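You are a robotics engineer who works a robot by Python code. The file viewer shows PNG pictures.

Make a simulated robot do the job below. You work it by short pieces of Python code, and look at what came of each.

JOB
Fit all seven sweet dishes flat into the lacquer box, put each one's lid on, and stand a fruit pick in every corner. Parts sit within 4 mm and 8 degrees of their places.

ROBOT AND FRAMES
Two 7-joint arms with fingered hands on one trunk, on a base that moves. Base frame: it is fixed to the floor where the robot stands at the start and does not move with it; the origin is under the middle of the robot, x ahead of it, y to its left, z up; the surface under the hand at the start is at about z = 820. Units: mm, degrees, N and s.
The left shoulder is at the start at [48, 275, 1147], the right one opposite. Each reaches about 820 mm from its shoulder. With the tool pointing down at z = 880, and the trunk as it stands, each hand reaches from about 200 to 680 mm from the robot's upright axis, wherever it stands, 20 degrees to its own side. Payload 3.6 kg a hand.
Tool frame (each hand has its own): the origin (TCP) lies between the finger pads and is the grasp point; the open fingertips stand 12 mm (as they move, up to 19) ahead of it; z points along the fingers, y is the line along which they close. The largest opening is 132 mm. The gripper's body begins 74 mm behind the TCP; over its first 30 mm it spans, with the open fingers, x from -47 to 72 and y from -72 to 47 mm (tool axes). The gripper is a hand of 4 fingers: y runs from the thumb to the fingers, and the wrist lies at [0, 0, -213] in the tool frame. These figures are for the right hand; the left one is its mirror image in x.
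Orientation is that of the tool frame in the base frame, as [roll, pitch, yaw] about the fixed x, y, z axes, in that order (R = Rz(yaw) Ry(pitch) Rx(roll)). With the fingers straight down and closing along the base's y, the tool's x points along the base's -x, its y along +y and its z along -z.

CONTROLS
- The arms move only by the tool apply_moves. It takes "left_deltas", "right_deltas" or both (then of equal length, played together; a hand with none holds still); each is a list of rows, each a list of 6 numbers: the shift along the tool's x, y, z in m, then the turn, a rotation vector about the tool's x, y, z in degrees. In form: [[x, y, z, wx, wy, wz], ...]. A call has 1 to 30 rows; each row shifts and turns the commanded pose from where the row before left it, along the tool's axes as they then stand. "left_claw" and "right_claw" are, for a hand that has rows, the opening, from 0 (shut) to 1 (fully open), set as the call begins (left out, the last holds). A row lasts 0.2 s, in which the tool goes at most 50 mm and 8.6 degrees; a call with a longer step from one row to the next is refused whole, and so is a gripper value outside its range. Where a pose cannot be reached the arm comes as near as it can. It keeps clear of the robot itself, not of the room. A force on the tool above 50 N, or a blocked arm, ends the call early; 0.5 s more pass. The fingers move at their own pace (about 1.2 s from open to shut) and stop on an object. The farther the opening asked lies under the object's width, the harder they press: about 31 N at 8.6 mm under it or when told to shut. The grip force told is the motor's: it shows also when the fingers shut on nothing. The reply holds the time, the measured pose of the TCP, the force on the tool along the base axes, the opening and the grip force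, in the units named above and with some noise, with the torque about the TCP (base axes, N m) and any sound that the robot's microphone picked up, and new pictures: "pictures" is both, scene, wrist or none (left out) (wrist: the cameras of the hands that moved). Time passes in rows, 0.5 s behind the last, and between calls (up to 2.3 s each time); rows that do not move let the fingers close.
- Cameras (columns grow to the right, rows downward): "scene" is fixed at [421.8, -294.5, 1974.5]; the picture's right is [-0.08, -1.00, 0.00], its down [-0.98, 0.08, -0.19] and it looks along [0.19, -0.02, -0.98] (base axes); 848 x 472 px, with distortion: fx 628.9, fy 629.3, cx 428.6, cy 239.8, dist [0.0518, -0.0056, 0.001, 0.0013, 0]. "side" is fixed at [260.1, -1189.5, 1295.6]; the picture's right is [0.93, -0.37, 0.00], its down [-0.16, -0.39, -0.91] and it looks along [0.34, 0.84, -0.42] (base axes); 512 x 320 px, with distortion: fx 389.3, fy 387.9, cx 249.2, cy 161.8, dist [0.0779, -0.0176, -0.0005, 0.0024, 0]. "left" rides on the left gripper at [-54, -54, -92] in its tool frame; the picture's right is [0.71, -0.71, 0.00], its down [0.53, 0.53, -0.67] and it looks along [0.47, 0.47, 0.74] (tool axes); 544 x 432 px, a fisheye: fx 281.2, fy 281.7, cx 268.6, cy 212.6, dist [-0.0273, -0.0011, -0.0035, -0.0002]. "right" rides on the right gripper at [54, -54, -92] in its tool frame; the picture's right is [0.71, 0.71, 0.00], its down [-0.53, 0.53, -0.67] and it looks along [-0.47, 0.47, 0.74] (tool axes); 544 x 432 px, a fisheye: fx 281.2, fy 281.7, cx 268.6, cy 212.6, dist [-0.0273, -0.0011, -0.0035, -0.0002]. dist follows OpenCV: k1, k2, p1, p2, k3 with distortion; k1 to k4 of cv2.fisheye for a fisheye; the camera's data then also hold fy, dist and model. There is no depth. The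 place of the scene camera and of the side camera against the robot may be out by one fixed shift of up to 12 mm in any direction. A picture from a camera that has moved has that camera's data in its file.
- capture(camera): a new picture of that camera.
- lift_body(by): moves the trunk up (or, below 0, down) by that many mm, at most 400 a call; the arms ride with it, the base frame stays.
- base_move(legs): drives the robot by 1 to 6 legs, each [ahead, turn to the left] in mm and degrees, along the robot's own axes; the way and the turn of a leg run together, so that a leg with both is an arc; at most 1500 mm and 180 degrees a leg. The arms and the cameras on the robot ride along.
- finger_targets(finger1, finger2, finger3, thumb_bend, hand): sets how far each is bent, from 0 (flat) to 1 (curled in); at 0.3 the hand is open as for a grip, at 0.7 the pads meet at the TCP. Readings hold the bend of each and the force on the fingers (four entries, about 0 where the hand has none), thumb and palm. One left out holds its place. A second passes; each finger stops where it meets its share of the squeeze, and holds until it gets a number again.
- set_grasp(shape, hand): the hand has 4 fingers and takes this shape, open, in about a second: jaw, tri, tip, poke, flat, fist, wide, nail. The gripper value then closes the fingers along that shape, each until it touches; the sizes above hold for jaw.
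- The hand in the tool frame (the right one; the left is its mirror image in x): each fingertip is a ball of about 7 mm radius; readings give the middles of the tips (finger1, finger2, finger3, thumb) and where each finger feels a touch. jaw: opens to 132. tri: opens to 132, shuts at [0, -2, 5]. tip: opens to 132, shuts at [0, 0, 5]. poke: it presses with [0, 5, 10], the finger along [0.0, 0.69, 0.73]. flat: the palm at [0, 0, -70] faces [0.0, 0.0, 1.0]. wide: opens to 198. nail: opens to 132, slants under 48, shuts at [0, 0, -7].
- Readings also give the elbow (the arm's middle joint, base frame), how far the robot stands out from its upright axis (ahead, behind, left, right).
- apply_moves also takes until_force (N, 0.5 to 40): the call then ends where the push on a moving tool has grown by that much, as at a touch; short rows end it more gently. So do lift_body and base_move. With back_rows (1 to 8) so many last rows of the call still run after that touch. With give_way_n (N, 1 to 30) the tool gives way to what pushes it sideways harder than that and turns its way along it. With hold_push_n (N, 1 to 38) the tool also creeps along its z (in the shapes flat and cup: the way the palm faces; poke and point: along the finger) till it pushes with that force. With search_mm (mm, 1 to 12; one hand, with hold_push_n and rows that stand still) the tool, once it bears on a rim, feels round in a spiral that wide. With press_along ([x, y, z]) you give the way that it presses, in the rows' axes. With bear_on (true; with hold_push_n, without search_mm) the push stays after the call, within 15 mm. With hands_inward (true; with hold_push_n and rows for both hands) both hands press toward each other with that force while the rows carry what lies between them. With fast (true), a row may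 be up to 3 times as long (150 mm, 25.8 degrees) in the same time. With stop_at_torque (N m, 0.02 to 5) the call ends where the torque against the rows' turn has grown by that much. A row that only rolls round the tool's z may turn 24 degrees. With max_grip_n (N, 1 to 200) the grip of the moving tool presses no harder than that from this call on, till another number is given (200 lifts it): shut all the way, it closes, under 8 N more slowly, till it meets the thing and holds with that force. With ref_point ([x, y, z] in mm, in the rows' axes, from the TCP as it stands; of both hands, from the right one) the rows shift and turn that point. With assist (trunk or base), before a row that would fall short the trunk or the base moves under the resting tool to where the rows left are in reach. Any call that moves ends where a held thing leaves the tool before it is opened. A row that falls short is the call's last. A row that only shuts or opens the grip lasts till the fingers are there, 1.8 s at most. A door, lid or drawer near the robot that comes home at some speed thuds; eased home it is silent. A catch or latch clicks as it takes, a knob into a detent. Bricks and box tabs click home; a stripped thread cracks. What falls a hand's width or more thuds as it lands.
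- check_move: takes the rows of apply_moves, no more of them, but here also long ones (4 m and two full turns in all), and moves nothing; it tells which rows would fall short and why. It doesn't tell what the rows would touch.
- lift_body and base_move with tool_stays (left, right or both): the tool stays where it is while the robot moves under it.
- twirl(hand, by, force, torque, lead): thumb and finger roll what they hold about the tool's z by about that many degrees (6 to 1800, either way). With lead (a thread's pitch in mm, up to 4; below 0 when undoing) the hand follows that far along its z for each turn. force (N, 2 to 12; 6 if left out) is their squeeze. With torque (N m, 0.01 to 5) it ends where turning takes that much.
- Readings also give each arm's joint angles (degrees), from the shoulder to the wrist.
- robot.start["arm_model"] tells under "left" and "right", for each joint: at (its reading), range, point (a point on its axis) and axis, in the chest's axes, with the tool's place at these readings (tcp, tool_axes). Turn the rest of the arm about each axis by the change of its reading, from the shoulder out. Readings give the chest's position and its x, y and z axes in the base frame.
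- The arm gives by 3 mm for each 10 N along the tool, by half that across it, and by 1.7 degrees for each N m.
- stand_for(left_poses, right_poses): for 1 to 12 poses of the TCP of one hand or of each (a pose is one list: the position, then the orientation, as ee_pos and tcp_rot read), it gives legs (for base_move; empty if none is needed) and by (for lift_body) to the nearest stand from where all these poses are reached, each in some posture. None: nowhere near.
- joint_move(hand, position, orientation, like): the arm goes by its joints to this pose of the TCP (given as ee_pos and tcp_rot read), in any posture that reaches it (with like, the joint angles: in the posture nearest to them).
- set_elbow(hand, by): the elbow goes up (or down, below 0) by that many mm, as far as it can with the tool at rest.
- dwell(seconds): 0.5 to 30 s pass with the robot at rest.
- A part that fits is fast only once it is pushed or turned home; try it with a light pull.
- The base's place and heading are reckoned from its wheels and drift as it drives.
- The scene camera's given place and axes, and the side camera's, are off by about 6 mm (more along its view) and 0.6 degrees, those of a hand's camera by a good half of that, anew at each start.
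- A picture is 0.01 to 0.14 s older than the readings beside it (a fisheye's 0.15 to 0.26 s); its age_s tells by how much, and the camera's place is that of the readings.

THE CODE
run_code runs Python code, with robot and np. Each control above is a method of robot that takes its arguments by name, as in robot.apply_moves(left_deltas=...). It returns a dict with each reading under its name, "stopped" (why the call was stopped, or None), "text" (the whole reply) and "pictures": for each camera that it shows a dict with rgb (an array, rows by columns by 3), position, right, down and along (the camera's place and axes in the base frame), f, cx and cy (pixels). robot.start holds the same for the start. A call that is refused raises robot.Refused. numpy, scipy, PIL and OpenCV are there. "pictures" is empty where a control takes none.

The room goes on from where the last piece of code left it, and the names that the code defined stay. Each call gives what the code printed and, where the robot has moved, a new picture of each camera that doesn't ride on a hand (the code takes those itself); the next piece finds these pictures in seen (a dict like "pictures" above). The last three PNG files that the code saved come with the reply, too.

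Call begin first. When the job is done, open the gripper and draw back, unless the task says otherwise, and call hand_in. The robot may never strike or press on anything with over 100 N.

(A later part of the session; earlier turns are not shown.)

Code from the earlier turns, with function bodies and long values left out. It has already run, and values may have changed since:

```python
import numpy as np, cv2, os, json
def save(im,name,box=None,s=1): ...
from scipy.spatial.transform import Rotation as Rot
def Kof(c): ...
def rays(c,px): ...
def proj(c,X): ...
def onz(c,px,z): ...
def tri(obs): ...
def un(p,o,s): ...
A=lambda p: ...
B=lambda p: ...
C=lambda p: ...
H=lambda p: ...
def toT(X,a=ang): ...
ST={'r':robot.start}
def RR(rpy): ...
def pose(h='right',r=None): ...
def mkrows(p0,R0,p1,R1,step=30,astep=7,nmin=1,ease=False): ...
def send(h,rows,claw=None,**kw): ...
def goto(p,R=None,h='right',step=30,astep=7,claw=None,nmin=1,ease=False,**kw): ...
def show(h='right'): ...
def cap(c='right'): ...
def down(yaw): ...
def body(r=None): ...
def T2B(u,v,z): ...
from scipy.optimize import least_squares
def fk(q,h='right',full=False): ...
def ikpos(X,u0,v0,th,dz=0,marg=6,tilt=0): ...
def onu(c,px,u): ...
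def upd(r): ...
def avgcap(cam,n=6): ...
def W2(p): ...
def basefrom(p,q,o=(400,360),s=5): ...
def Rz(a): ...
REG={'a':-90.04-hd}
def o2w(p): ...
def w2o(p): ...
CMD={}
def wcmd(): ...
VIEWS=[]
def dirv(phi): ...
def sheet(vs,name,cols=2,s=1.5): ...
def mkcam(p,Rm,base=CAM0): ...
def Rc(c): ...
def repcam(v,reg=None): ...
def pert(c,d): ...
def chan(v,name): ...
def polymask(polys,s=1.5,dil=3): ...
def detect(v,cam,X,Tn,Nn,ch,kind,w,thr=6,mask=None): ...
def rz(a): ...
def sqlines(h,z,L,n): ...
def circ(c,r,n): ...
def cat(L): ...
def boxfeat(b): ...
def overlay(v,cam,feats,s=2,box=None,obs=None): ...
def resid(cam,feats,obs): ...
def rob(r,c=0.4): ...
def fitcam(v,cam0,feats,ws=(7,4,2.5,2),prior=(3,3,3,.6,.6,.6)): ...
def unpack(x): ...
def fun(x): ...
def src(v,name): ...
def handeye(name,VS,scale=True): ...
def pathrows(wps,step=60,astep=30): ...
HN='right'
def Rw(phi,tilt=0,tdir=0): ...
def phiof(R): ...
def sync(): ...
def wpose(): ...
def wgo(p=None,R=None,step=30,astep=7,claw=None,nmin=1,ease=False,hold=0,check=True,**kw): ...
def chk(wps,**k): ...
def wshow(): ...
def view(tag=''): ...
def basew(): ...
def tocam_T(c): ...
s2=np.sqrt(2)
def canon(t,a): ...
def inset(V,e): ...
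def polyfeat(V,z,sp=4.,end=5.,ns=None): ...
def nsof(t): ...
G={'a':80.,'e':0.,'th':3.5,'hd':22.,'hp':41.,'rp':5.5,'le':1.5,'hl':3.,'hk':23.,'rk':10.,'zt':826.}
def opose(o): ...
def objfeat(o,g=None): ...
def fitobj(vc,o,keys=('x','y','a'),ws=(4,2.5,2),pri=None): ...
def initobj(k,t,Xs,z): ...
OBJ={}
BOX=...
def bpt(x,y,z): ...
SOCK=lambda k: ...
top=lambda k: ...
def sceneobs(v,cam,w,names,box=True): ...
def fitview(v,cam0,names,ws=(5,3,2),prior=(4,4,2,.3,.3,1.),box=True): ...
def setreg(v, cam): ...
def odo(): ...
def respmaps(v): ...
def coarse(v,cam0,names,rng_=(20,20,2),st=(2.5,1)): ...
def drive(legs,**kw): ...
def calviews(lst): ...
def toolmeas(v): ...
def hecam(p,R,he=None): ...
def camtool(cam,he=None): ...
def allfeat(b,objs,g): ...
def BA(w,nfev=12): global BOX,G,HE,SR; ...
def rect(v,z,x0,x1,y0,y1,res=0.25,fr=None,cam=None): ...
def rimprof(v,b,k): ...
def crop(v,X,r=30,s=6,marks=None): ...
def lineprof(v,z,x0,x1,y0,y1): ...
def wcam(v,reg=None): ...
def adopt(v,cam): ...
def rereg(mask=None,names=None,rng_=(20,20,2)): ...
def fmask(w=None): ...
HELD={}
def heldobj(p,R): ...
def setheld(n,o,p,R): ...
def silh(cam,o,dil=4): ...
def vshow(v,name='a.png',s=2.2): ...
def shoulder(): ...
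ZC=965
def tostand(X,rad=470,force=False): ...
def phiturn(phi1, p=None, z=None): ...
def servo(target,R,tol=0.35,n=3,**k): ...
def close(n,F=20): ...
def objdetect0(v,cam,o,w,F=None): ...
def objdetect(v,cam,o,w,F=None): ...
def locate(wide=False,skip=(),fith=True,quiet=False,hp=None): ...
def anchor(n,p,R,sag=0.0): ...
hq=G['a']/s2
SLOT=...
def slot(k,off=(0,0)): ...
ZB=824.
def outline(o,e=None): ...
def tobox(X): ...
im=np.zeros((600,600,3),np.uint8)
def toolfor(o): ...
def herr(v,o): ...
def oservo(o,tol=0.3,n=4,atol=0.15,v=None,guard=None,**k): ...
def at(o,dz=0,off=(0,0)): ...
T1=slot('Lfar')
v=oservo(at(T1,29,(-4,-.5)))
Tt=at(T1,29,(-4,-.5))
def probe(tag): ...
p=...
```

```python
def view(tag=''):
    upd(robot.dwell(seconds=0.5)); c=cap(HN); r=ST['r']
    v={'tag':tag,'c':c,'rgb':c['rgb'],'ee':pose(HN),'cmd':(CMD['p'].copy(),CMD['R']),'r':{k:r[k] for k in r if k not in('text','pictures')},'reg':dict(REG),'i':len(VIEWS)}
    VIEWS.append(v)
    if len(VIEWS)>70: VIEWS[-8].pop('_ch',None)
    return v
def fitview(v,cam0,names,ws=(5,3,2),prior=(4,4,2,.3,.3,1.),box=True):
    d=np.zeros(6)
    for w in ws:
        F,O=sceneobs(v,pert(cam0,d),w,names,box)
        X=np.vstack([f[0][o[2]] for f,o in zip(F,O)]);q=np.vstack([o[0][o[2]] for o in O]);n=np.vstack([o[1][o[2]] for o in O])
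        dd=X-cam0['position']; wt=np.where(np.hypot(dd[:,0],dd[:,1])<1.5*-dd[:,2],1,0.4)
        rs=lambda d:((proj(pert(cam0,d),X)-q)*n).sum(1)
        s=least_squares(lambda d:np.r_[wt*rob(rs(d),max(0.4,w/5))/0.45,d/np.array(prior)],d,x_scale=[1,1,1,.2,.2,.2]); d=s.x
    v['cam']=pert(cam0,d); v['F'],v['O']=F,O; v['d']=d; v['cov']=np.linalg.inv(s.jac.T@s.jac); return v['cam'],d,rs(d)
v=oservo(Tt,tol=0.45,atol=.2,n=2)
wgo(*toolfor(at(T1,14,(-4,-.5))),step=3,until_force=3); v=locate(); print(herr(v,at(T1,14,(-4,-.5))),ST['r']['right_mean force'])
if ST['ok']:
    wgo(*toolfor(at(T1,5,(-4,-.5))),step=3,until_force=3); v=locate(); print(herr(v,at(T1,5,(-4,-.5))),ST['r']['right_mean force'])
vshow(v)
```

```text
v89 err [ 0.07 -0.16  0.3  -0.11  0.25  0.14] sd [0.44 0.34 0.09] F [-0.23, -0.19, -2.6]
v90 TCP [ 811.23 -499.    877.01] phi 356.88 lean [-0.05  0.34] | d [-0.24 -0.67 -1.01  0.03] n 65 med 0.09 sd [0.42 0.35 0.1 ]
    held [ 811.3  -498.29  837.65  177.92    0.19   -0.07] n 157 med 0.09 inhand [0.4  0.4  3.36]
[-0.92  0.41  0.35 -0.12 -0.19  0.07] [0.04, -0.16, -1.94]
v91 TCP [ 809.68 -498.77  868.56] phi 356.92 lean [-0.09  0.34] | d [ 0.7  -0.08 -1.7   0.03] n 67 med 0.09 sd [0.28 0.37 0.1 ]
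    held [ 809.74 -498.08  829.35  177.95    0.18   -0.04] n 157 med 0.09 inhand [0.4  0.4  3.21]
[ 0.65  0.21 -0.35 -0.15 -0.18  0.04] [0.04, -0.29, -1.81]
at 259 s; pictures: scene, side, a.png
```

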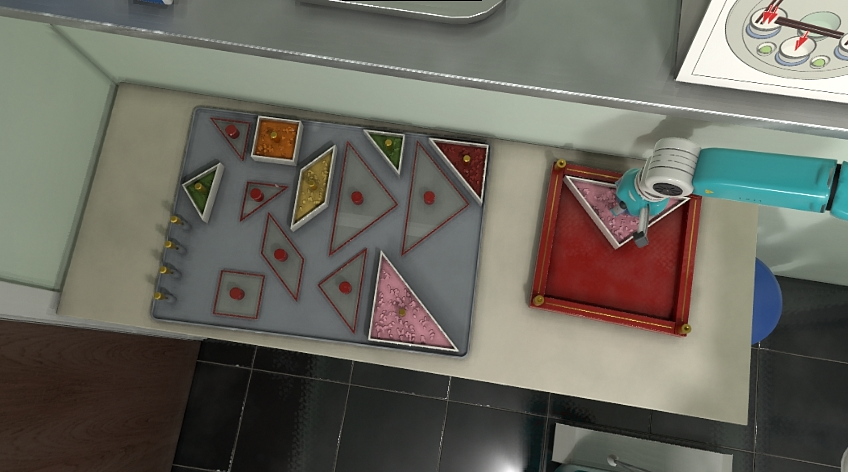

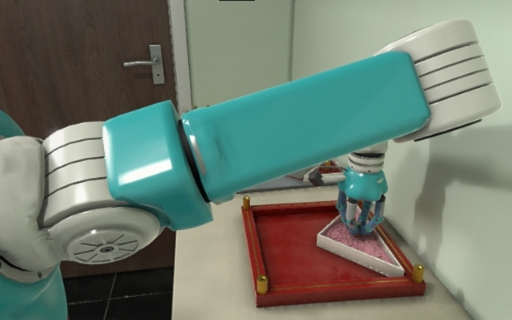

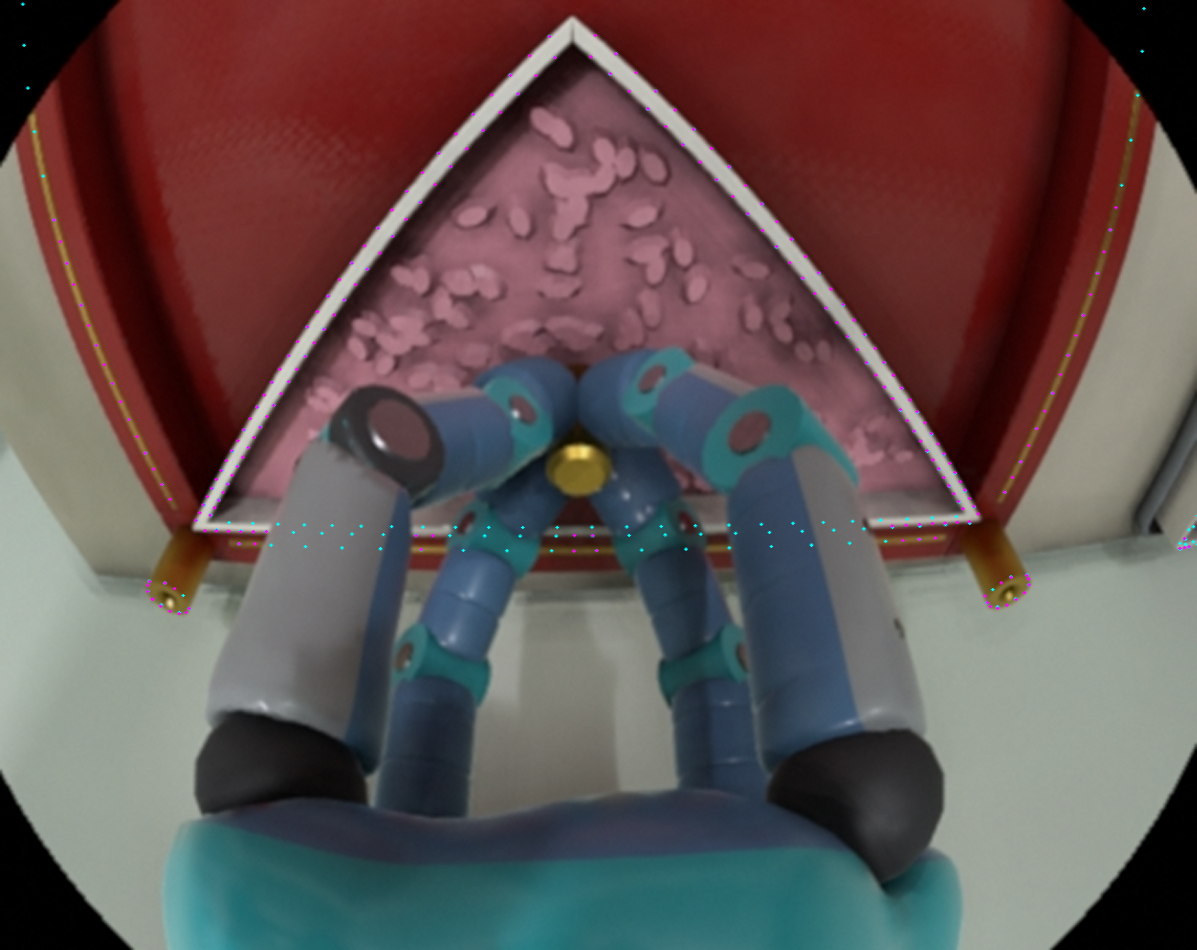

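```python
def mf(s=1.0):
    r=upd(robot.dwell(seconds=s)); return Rz(REG['a']).apply(r['right_mean force'])
v=oservo(at(T1,4.5,(-.3,0)),tol=.35,atol=.2,n=3); print(mf())
for i in range(10):
    p,R=wcmd(); wgo(p-[0,0,1.0]); F=mf(); print(i,wcmd()[0],F,ST['r']['right_ee_pos'])
    if F[2]>-0.3: break
v=locate(); print(herr(v,T1)); vshow(v)
```

```text
v92 err [ 4.27  0.49 -1.   -0.15 -0.18  0.04] sd [0.3  0.37 0.1 ] F [0.05, -0.2, -1.97]
  v93 err [-0.07 -0.46  0.04  0.19  0.14 -0.2 ] sd [0.42 0.38 0.11] F [-0.1, 0.46, -1.67]
  v94 err [ 0.49  0.2   0.14  0.24  0.13 -0.19] sd [0.43 0.38 0.11] F [-0.24, 0.88, -0.8]
  v95 err [-0.14  0.13  0.46 -0.04  0.05  0.24] sd [0.44 0.38 0.11] F [-0.21, 1.13, -0.9]
[-0.49  0.75 -0.63]
0 [ 814.03 -498.28  866.45] [-0.56  1.39  1.49] [709.7, -616.4, 867.0]
v96 TCP [ 814.13 -498.43  867.32] phi 357.06 lean [ 0.14 -0.05] | d [ 0.08  0.   -0.32 -0.01] n 53 med 0.05 sd [0.44 0.38 0.11]
    held [ 814.37 -497.78  827.99  177.83   -0.05   -0.26] n 157 med 0.08 inhand [0.47 0.52 3.33]
[ 0.03  0.25 -3.99 -0.03  0.05  0.26]
at 268 s; pictures: scene, side, a.png
```

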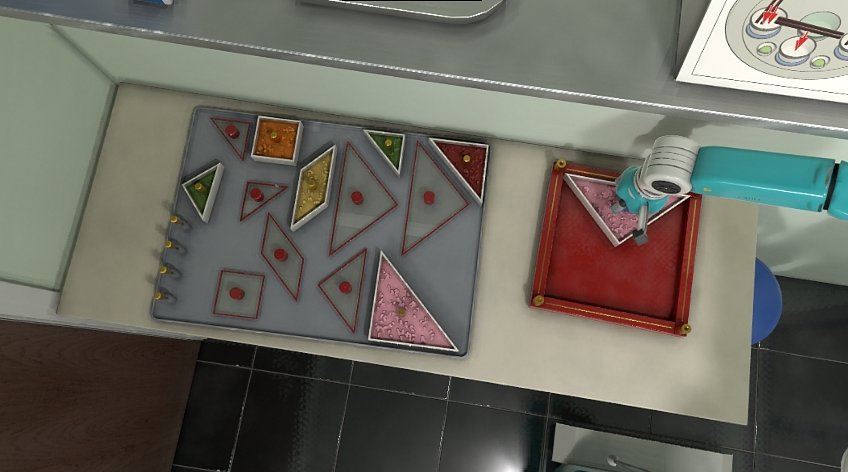

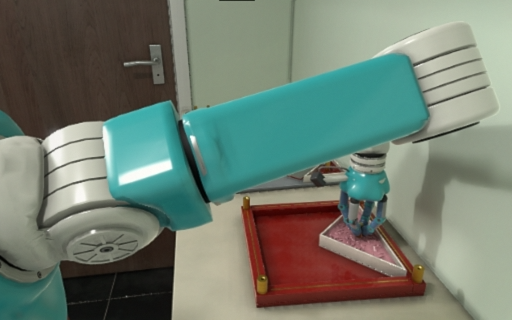

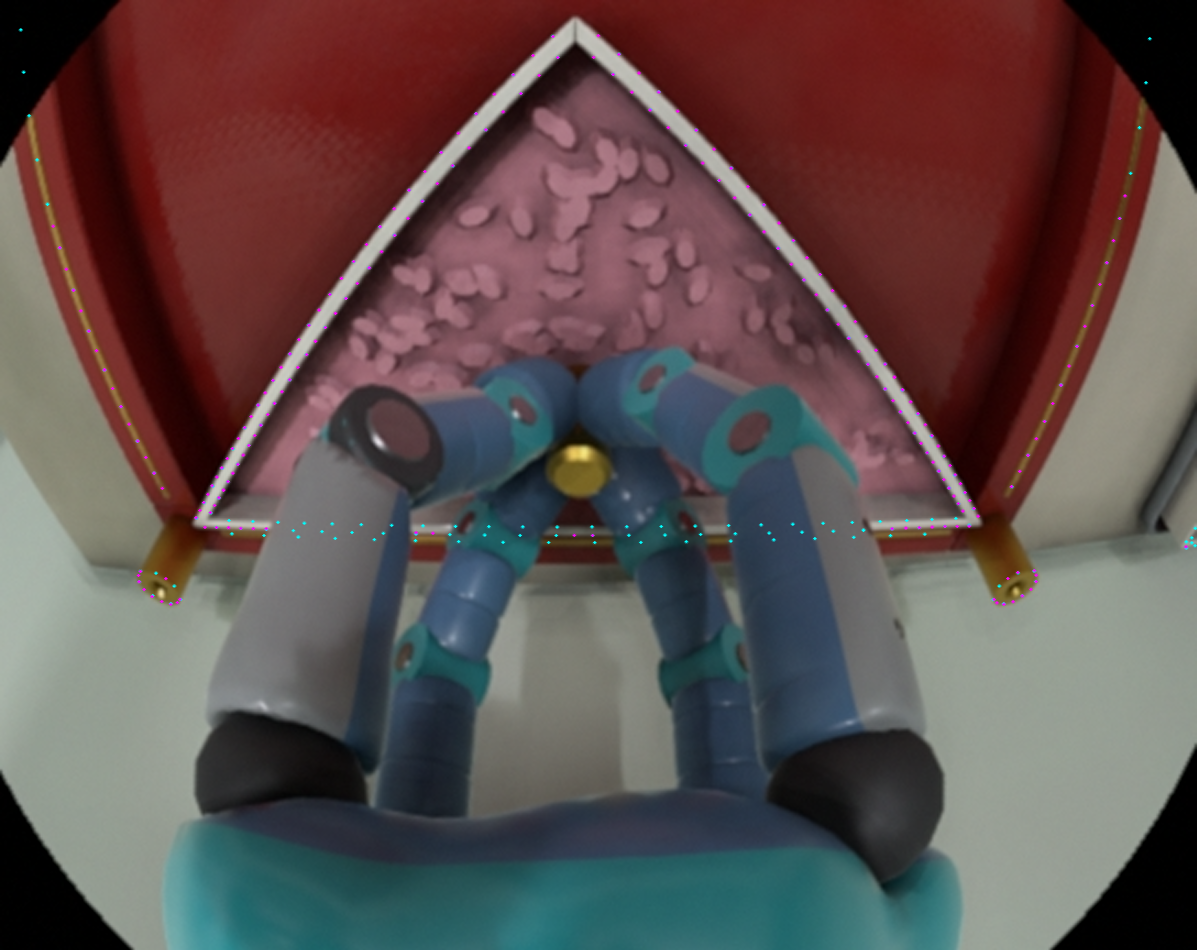

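```python
ZB=828.
def release(claw=0.22,z=None):
    n=HELD['n']; h=heldobj(*wcmd()); OBJ[n]={'k':n[0],'t':h['t'],'x':h['x'],'y':h['y'],'a':h['a'],'z':h['z'] if z is None else z}
    wgo(claw=claw,hold=4); HELD.clear(); return n
def survey(ns,poses,claw=None,keys=('x','y','a'),ref=None):
    vs=[]
    for p,phi in poses:
        if claw is not None: wgo(claw=claw,hold=5); claw=None
        phiturn(phi,p); vs.append(locate(skip=ns,quiet=True))
    for n in ns:
        OBJ[n],OB,r=fitobj([(v,v['cam']) for v in vs],OBJ[n],keys=keys,ws=(4,2.5,2)); o=OBJ[n]; s=''
        if n in WHERE:
            t=slot(WHERE[n]); s='off slot %s %.2f deg'%((tobox([o['x'],o['y'],0])-tobox([t['x'],t['y'],0]))[:2],(o['a']-t['a']+45)%90-45)
        print(n,{k:round(float(o[k]),2) for k in keys},len(r),'med %.2f'%np.median(abs(r)),s)
    return vs
WHERE={'dL1':'Lfar'}
release(z=ZB); p,R=wcmd(); wgo(p+[0,0,30],step=8); wgo(p+[0,0,90])
vs=survey(['dL1'],[((745,-490,980),360),((770,-450,980),290),((790,-480,990),220)],claw=1.0,keys=('x','y','a','z','rx','ry'))
sheet([overlay(v,v['cam'],[f[0][::2] for f in objfeat(OBJ['dL1'])+boxfeat(BOX)],s=1.6) for v in vs],'a.png',s=1)
```

```text
dL1 {'x': 814.36, 'y': -497.85, 'a': 177.83, 'z': 828.52, 'rx': 0.01, 'ry': 0.15} 373 med 0.16 off slot [-0.03 -0.33] 0.03 deg
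at 285 s; pictures: scene, side, a.png
```

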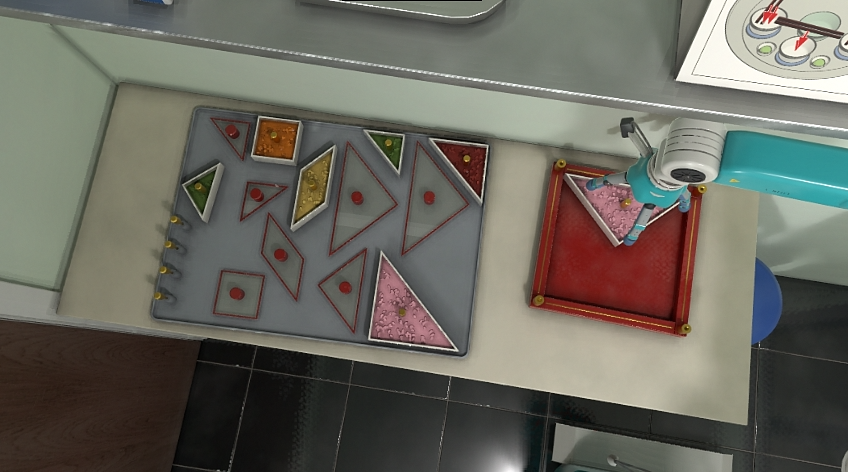

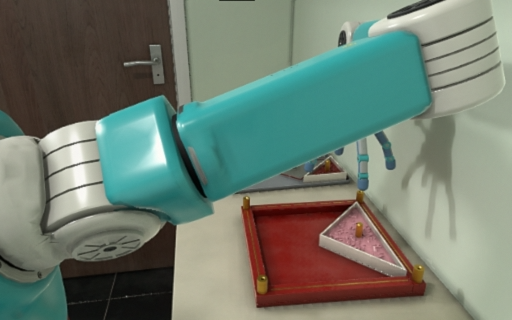

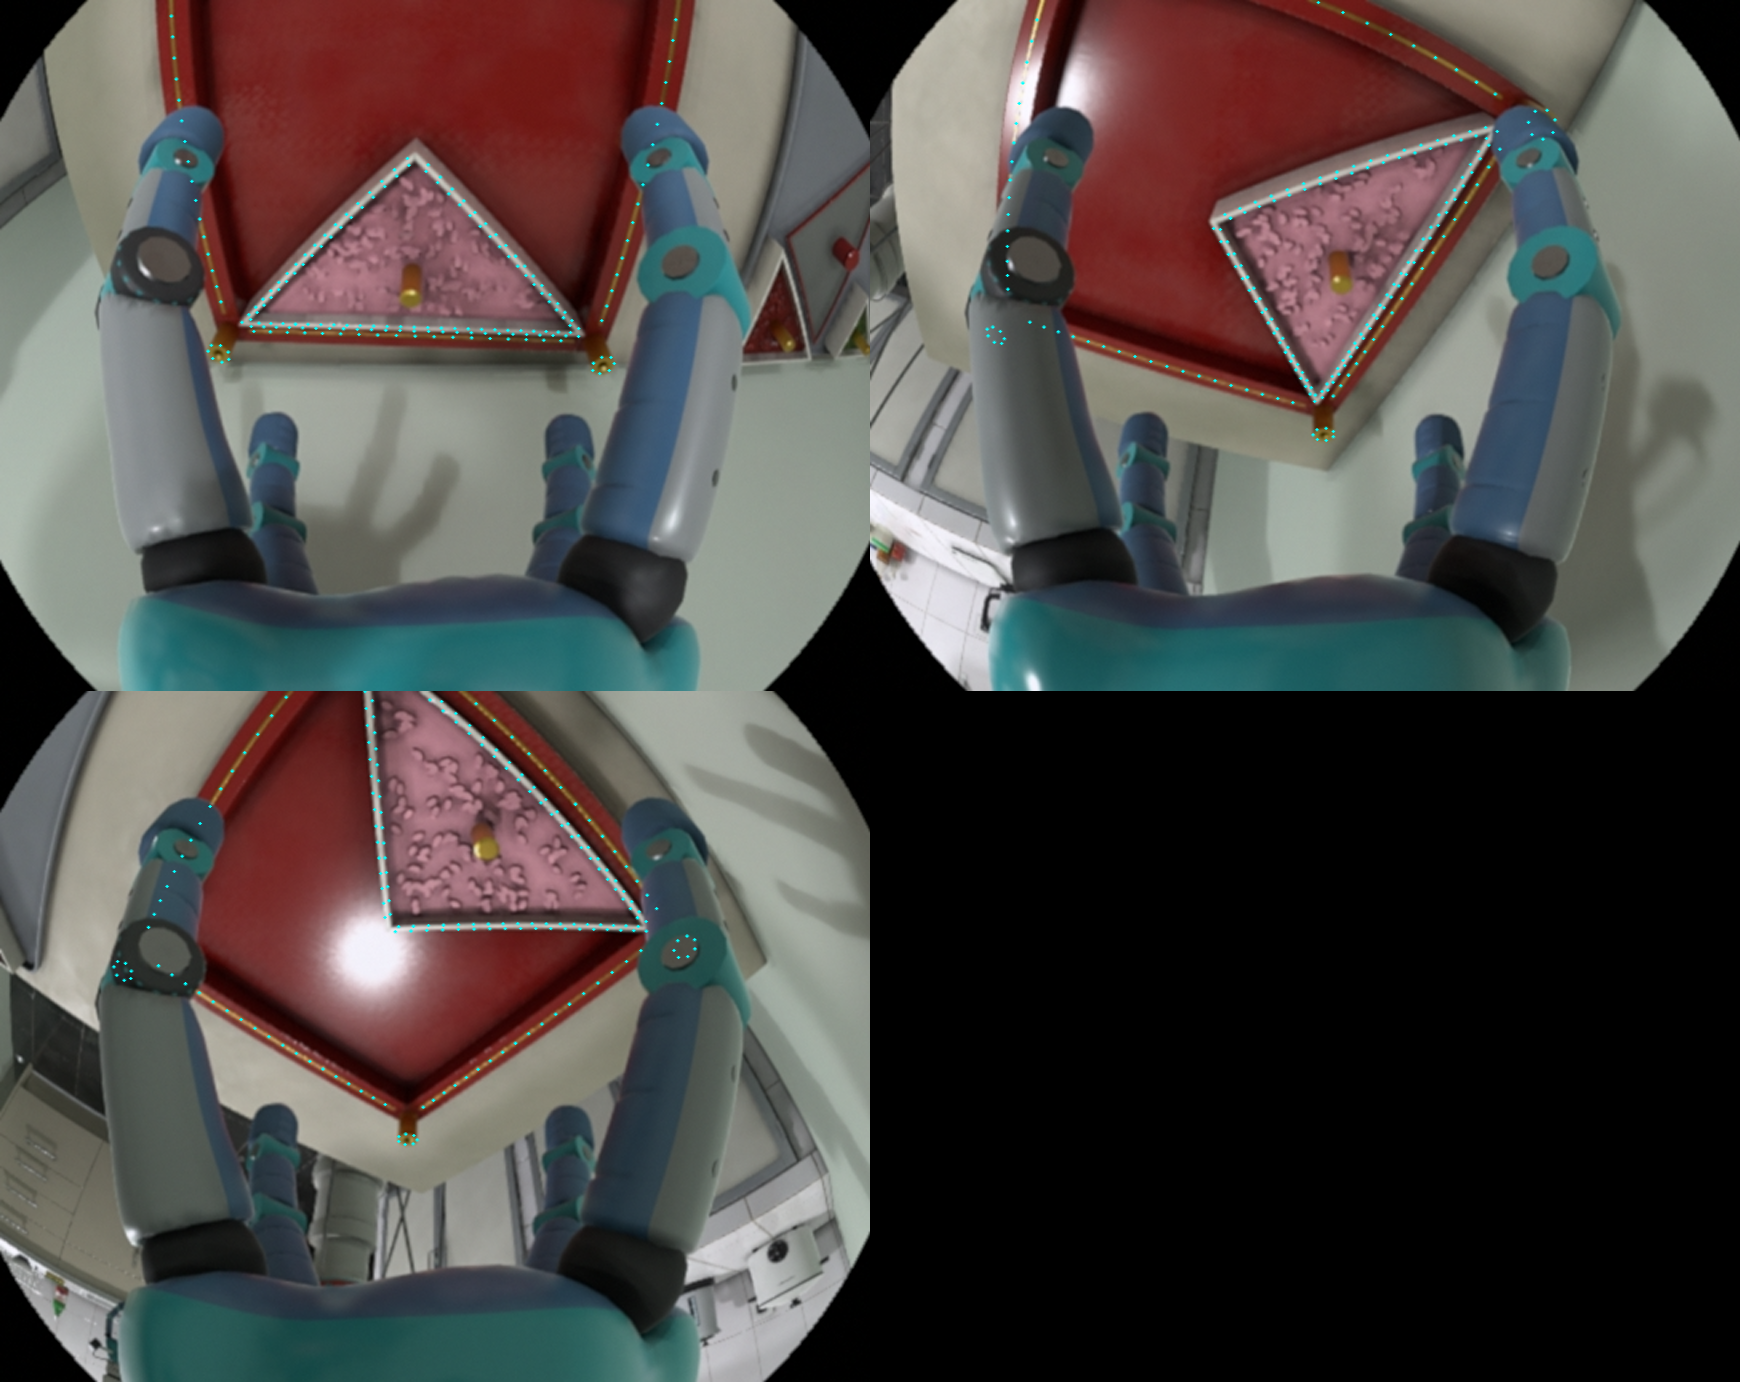

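```python
ZB=828.3; OBJ['dL1'].update(z=ZB,rx=0,ry=0)
def nearother(X,o,lim=3.5):
    m=np.zeros(len(X),bool)
    for k in WHERE:
        if k[0]!=o['k'] or k==HELD.get('n'): continue
        b=OBJ[k]
        if np.hypot(b['x']-o['x'],b['y']-o['y'])<15 or abs(b['z']-o['z'])>8: continue
        V=outline(b)[:,:2].astype(np.float32)
        m|=np.array([cv2.pointPolygonTest(V,(float(x[0]),float(x[1])),True)>-lim for x in X])
    return m
def objdetect(v,cam,o,w,F=None):
    F=F or objfeat(o); obs=[]
    for j,f in enumerate(F):
        q,n,ok,b=detect(v,cam,*f,w,thr=(5 if o['k']=='d' else 3))
        if o['k']=='d':
            d=cam['position']-f[0]; side=(d*f[2]).sum(1)/np.linalg.norm(d,axis=1)
            if j==0:
                ok&=side<0.02
                if o['y']<-340 and ok.any(): ok&=~nearother(f[0],o)
            else:
                far=(side<-0.25)&(b>9)&(np.abs(((q-proj(cam,f[0]))*n).sum(1))<2.5)
                ok&=(side>-0.02)|far
            q=q-n*G['b']*(1 if j==0 else -1)
        obs.append((q,n,ok,b))
    return obs
def curphi():
    q7=ST['r']['right_joint angles'][6]; f0=phiof(wcmd()[1]); return f0+360*round((245-q7-f0)/360)
def carry(phi=None,u=670):
    p,R=wcmd()
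    if p[2]<ZC-3: wgo((p[0],p[1],ZC),step=15,ease=True)
    phiturn(curphi() if phi is None else phi,(u,shoulder()[1]+350,ZC))
def servo(target,R,tol=0.45,n=3,v=None,guard=None,**k):
    v=v or locate(quiet=True,**k)
    for i in range(n+1):
        p,Rr=v['tool']; e=np.array(target)-p; ea=(R*Rr.inv()).as_rotvec(degrees=True)
        if i==n or (np.linalg.norm(e[:2])<tol and abs(e[2])<1.0 and np.abs(ea).max()<0.35): break
        wgo(target,R,**({'until_force':guard} if guard else {})); v=locate(quiet=True,**k)
    print('  servo v%d'%v['i'],e,ea,'sd',np.sqrt(np.diag(v['cov']))[[0,1,5]]); return v
def fixheading():
    b=basew(); want=90+np.clip((b[0]-158)/25,-0.6,0.6)*0
    if abs(b[2]-want)>1.6: drive([[0,want-b[2]]]); locate(wide=True,quiet=True); print('heading',b,basew())
def travel(X,phi,claw=None,rad=470):
    carry(phi)
    if claw is not None: wgo(claw=claw,hold=5)
    if tostand(X,rad): v=locate(wide=True)
    else: v=locate()
    print('base',basew()); return v
def approach(n,phi,tilt=0,dz=0):
    o=OBJ[n]; d=n[0]=='d'; zg=o['z']+(40.5 if d else 23.5)+dz; R=Rw(phi,tilt,0)
    Pg=np.array([o['x'],o['y'],zg-5])-R.apply([0,0,5])
    wgo(Pg+[-min(25,max(0,Pg[0]-820)),0,70],R,ease=True); locate(quiet=True)
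    wgo(Pg+[0,0,24],R,step=8,until_force=4); assert ST['ok']; v=servo(Pg+[0,0,24],R,tol=.7,guard=4)
    wgo(Pg,R,step=5,until_force=4); assert ST['ok']; v=servo(Pg,R,guard=4); print('F',mf()); return v
def grab(n,F=20):
    p,R=wcmd(); wgo(claw=0.0,hold=5,max_grip_n=F); anchor(n,p,R); r=ST['r']
    print('grip',r['right_grip_width'],r['right_grip_force'],r['right_finger forces'],'F',r['right_mean force'])
    v=locate(); h=v['ho']; OBJ[n].update(x=h['x'],y=h['y'],a=h['a']); WHERE.pop(n,None); anchor(n,*v['tool'],sag=0.3 if n[0]=='d' else 0.1)
    p,R=wcmd(); wgo(p+[0,0,14],step=4,until_force=8); v=locate(); print('F',mf()); return v
travel(top('dL2'),315,claw=0.22); v=approach('dL2',315); v=grab('dL2'); vshow(v)
```

```text
v100 TCP [ 672.97 -177.82  963.46] phi 314.59 lean [ 0.16 -0.06] | coarse [154.   -0.5  -0.5   0.   37.8] d [ 0.35 -0.45 -0.59  0.01] n 413 med 0.13 sd [0.18 0.17 0.02]
base [ 155.37 -569.15   89.05]
  servo v102 [ 0.47 -0.29  0.67] [-0.14 -0.34 -0.14] sd [0.1  0.1  0.02]
  servo v105 [ 0.42  0.05 -0.13] [ 0.12 -0.33 -0.15] sd [0.08 0.08 0.02]
F [0.04 0.05 0.  ]
grip 7.1 20.0 [17.6, 17.8, 18.2, 0.0, 18.4, 0.1] F [0.02, -0.04, 0.16]
v106 TCP [ 555.76 -129.05  865.92] phi 315.17 lean [-0.31 -0.06] | d [-0.63  0.97 -0.28 -0.08] n 285 med 0.12 sd [0.19 0.16 0.04]
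    held [ 555.94 -128.73  825.77  136.28    0.03   -0.02] n 169 med 0.08 inhand [0.31 0.19 4.14]
v107 TCP [ 556.33 -129.04  880.16] phi 315.16 lean [-0.27 -0.05] | d [ 0.61 -0.63  0.08  0.12] n 297 med 0.14 sd [0.17 0.17 0.03]
    held [ 556.58 -128.63  839.86  136.21    0.13   -0.16] n 169 med 0.08 inhand [0.33 0.18 4.3 ]
F [-0.04 -0.06 -2.01]
at 312 s; pictures: scene, side, a.png
```

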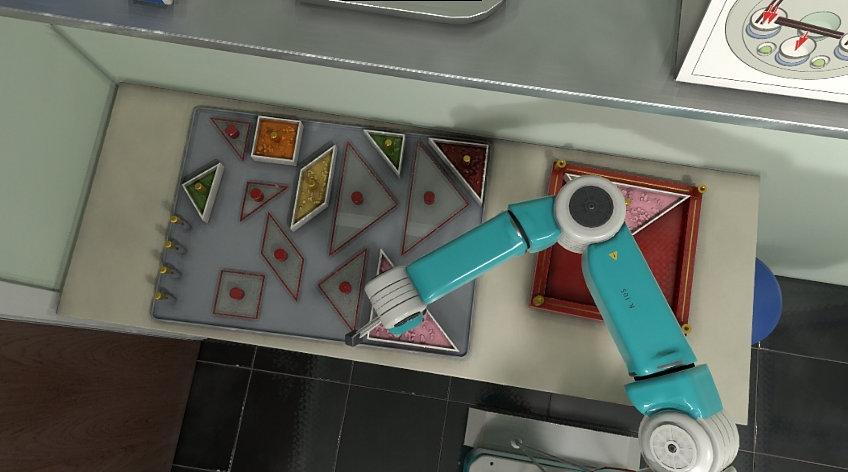

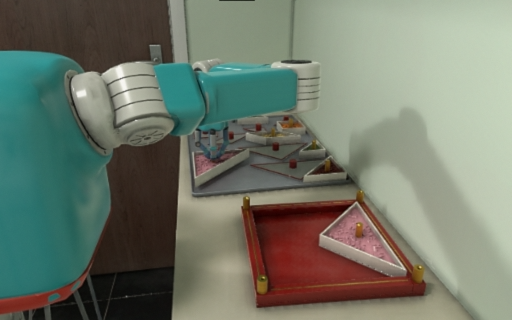

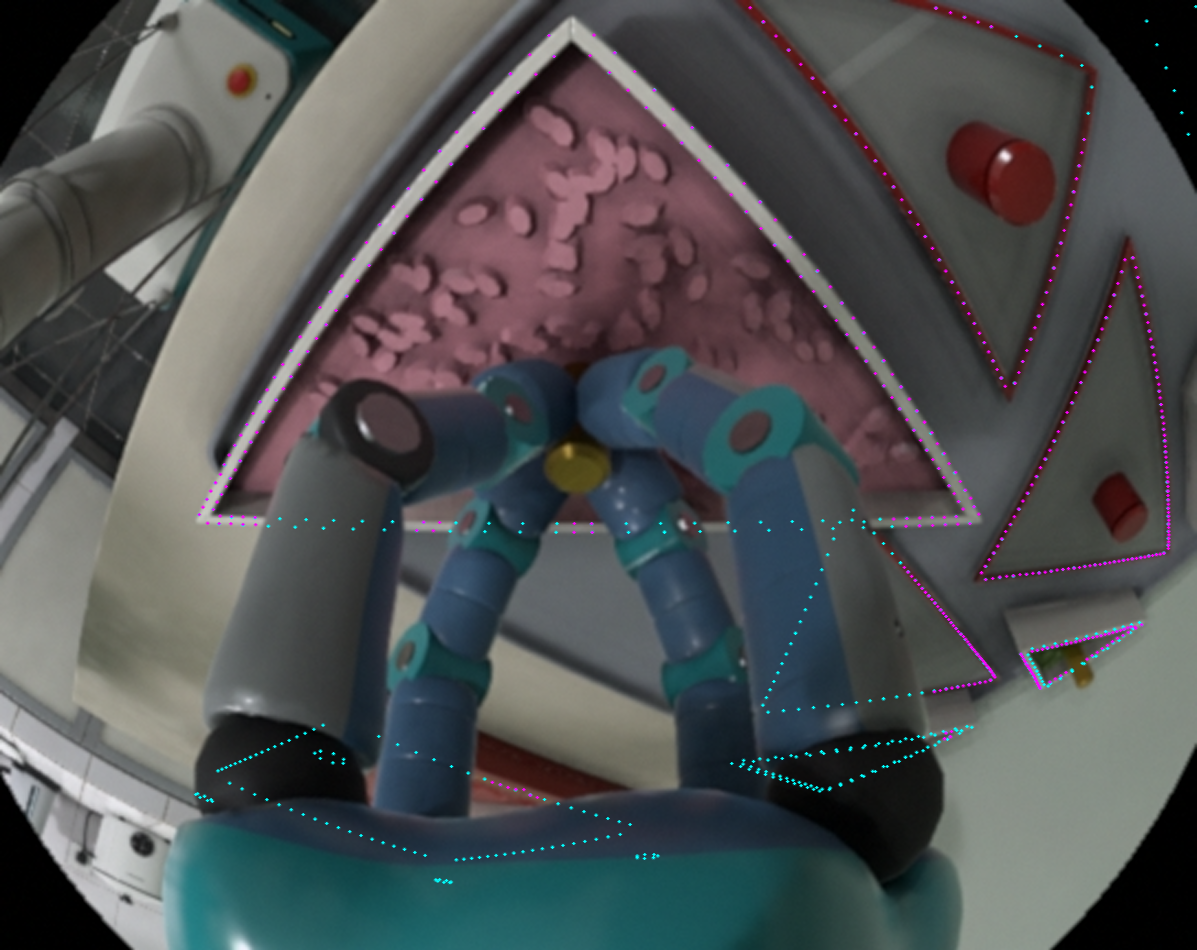

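```python
HB=116.7
def pdist(A_,B_):
    best=-1e9
    for U,V in ((A_,B_),(B_,A_)):
        D=np.roll(U,-1,0)-U; N=np.c_[D[:,1],-D[:,0]]; N/=np.linalg.norm(N,axis=1)[:,None]
        best=max(best,max((V@N[i]).min()-U[i]@N[i] for i in range(len(U))))
    return best
def clear(o,skip=None):
    V=tobox(outline(o))[:,:2]; out={'wall':HB-np.abs(V).max()}
    for k in WHERE:
        if k[0]=='d' and k!=skip: out[k]=pdist(V,tobox(outline(OBJ[k]))[:,:2])
    return out
def entry(T,lim=3):
    g=np.arange(-lim,lim+.01,.2); b=max(((min(2.2,min(clear(at(T,0,(a,b))).values()))-0.03*np.hypot(a,b),a,b) for a in g for b in g))
    print('entry',np.round(b,2),'final',{k:round(float(x),2) for k,x in clear(T).items() if x<8}); return b[1:]
def phifor(T,lo=62):
    f=phiof(toolfor(T)[1]); return (f-lo)%360+lo
def hover(T,off,dz=31):
    wgo(*toolfor(at(T,62,off)),ease=True); v=oservo(at(T,62,off),tol=1.0,atol=.4,n=2)
    wgo(*toolfor(at(T,dz,off)),step=6,until_force=3); assert ST['ok']; return oservo(at(T,dz,off),tol=.4,atol=.2,n=4)
T=slot('Lleft'); off=entry(T); ph=phifor(T); print(ph)
travel((T['x'],T['y']),ph); v=hover(T,off); wshow(); vshow(v)
```

```text
entry [ 1.39 -1.   -0.8 ] final {'wall': 0.68, 'dL1': 1.29}
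86.74461513319477
v108 TCP [ 667.84 -426.64  964.19] phi 446.91 lean [0.13 0.07] | coarse [62.8 -0.5  2.   0.  22.3] d [-0.71 -0.25 -0.42  0.07] n 188 med 0.16 sd [0.25 0.27 0.06]
    held [ 667.21 -426.59  923.85  -92.13    0.25    0.19] n 167 med 0.12 inhand [0.47 0.26 4.34]
base [ 154.9  -819.36   89.32]
  v109 err [ 0.49 -0.16 -0.15 -0.05 -0.19  0.24] sd [0.33 0.35 0.05] F [0.43, -0.33, -1.98]
  v110 err [-0.21 -0.24  0.54 -0.07 -0.08 -0.28] sd [0.31 0.26 0.06] F [-0.1, -0.09, -2.12]
t 330.9 W [ 739.2 -418.2  899.4] phi 446.9 err [-0.7 -0.5  0.2] [ 0. -0. -0.] F [0.4, -0.8, -2.4] w 6.8 g 19.8 q [ 43.  94. -51.  88. -83.  79. 143.] elb [ 738. -702. 1168.]
at 331 s; pictures: scene, side, a.png
```

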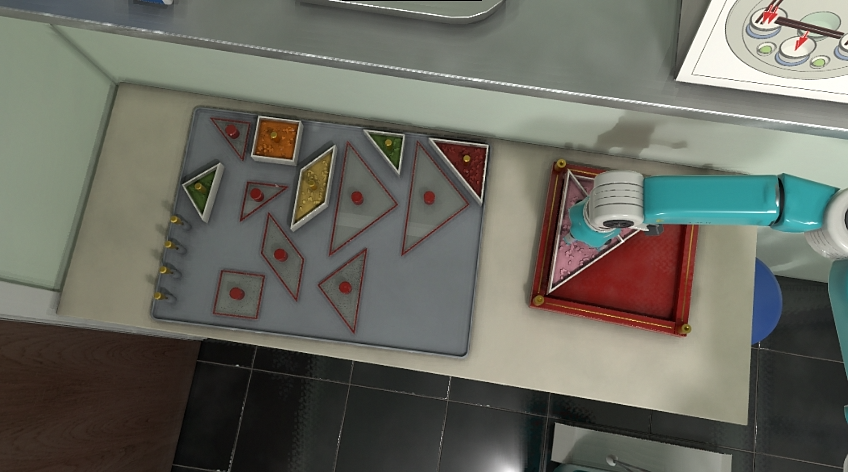

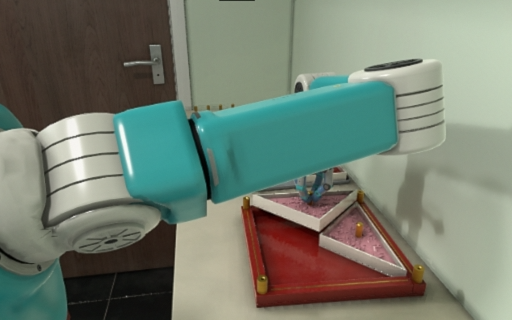

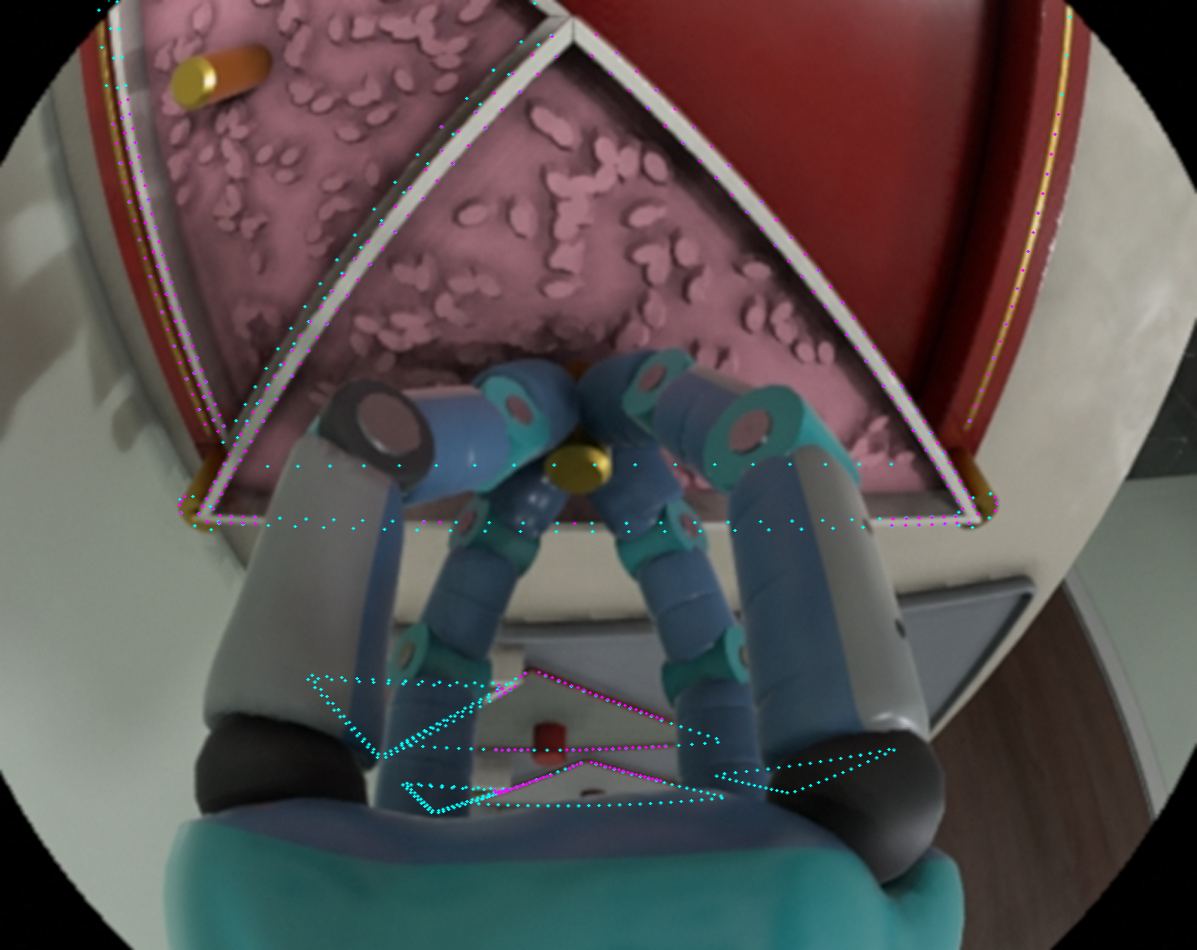

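```python
def sink(T,off,levels=(24.5,17,10,2.5),lim=1.3):
    F0=mf(1.5)
    for dz in levels:
        wgo(*toolfor(at(T,dz,off)),step=2.5,until_force=3); ok=ST['ok']; v=locate(quiet=True); F=mf(); e=herr(v,at(T,dz,off)); print('  dz',dz,'err',e,'dF',F-F0)
        if not ok or np.linalg.norm(F-F0)>lim: print('CONTACT'); return v,False,F0
    return v,True,F0
def setdown(T,F0,v=None,tol=.35):
    v=oservo(at(T,2.2),tol=tol,atol=.2,n=3,v=v)
    for i in range(8):
        p,R=wcmd(); wgo(p-[0,0,0.9]); F=mf()
        if F[2]>0.2: break
    v=locate(quiet=True); print('  down after',i+1,'F',F,'err',herr(v,T)); return v
v,ok,F0=sink(T,off)
if ok: v=setdown(T,F0,v)
vshow(v)
```

```text
dz 24.5 err [-0.12 -0.25  0.43 -0.15  0.4   0.29] dF [-0.03  0.13  0.07]
  dz 17 err [ 0.41  0.33 -0.34  0.32  0.05 -0.21] dF [-0.14 -0.   -0.01]
  dz 10 err [ 0.12  0.15 -0.52 -0.08 -0.01  0.09] dF [-0.15 -0.24 -0.03]
  dz 2.5 err [-1.02  0.47  0.23 -0.09  0.02  0.19] dF [-0.    0.08 -0.03]
  v114 err [ 0.01  1.23 -0.07 -0.09  0.02  0.19] sd [0.32 0.19 0.07] F [0.03, 0.02, -2.02]
  v115 err [ 0.08 -0.73  0.29 -0.12 -0.4  -0.45] sd [0.3  0.19 0.05] F [0.36, -0.09, -1.97]
  v116 err [ 0.59 -0.56 -0.09 -0.12  0.11  0.08] sd [0.3  0.19 0.05] F [-0.29, -0.8, -1.7]
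  v117 err [-0.18  0.33 -0.18  0.27  0.07 -0.01] sd [0.31 0.19 0.06] F [0.27, 0.5, -1.99]
  down after 5 F [-0.59  0.44  1.18] err [-0.17  0.67 -0.01  0.33 -0.02  0.06]
at 357 s; pictures: scene, side, a.png
```

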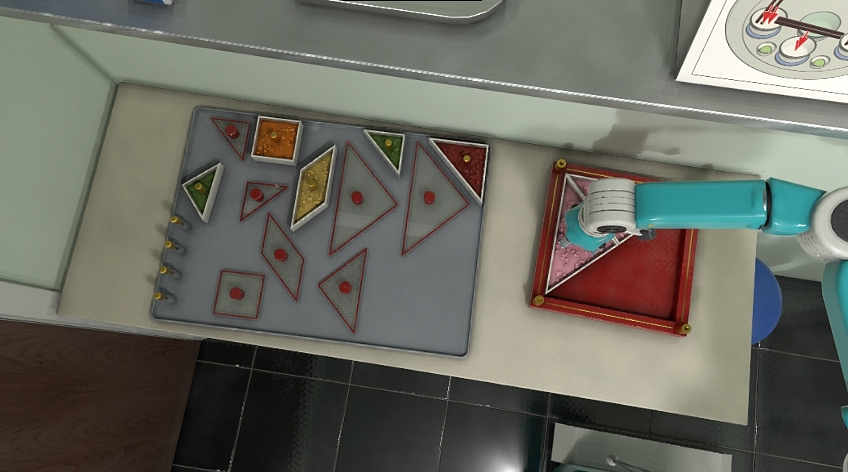

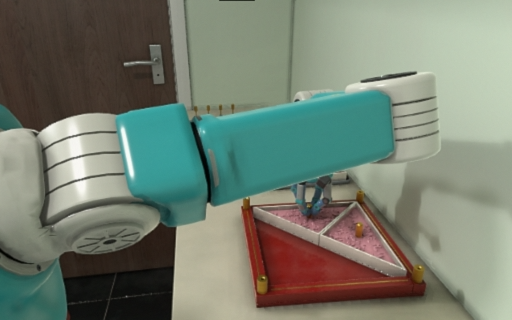

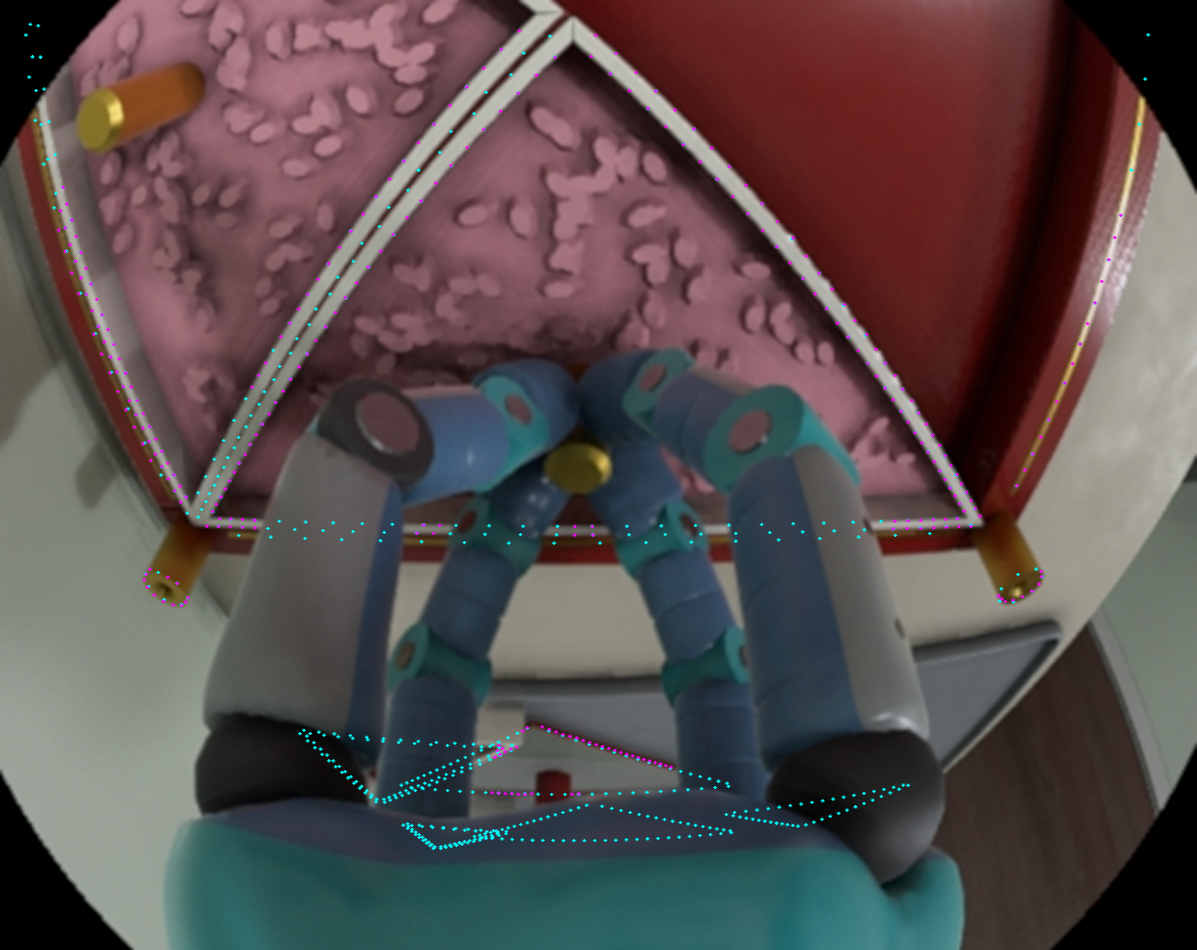

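```python
def nudge(T,v,tol=.4,atol=.2,n=4):
    for i in range(n):
        e=herr(v,T)
        if np.linalg.norm(e[:2])<tol and abs(e[3])<atol: break
        p,R=wcmd(); F=mf(0.5); dz=np.clip(0.25*F[2],-0.3,0.6)
        wgo(p+[e[0],e[1],dz],Rz(e[3])*R); v=locate(quiet=True); print('  nudge',herr(v,T),mf())
    return v
def letgo(name,z=None,claw=0.22,up=30):
    n=release(claw,ZB if z is None else z); WHERE[n]=name
    p,R=wcmd(); wgo(p+[0,0,up],step=8,until_force=5); wgo((min(p[0],815),p[1],ZC)); return n
v=nudge(T,v); letgo('Lleft')
SURV=[((770,-520,985),135),((790,-480,990),215),((730,-430,985),280),((680,-490,985),360)]
vs=survey(['dL1','dL2'],SURV,claw=1.0); print({k:clear(OBJ[k],k) for k in WHERE})
sheet([overlay(v,v['cam'],[f[0][::2] for f in objfeat(OBJ['dL2'])+objfeat(OBJ['dL1'])+boxfeat(BOX)],s=1.6) for v in vs],'a.png',s=1)
```

```text
nudge [-0.31  0.45  0.03  0.24  0.03  0.04] [ 0.07 -0.86 -0.19]
  nudge [-0.41  0.23  0.04  0.16  0.01  0.07] [ 0.29 -1.64  1.61]
  nudge [ 0.15 -0.07 -0.03  0.03  0.03  0.02] [ 1.08 -0.67 -0.05]
dL1 {'x': 814.59, 'y': -497.93, 'a': 177.87} 576 med 0.22 off slot [ 0.2  -0.39] 0.07 deg
dL2 {'x': 739.73, 'y': -416.88, 'a': -92.24} 579 med 0.20 off slot [-0.33  0.33] -0.03 deg
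{'dL1': {'wall': np.float64(0.32768337959473115), 'dL2': np.float64(1.8324900954806522)}, 'dL2': {'wall': np.float64(0.2722549037718096), 'dL1': np.float64(1.8324900954806522)}}
at 387 s; pictures: scene, side, a.png
```

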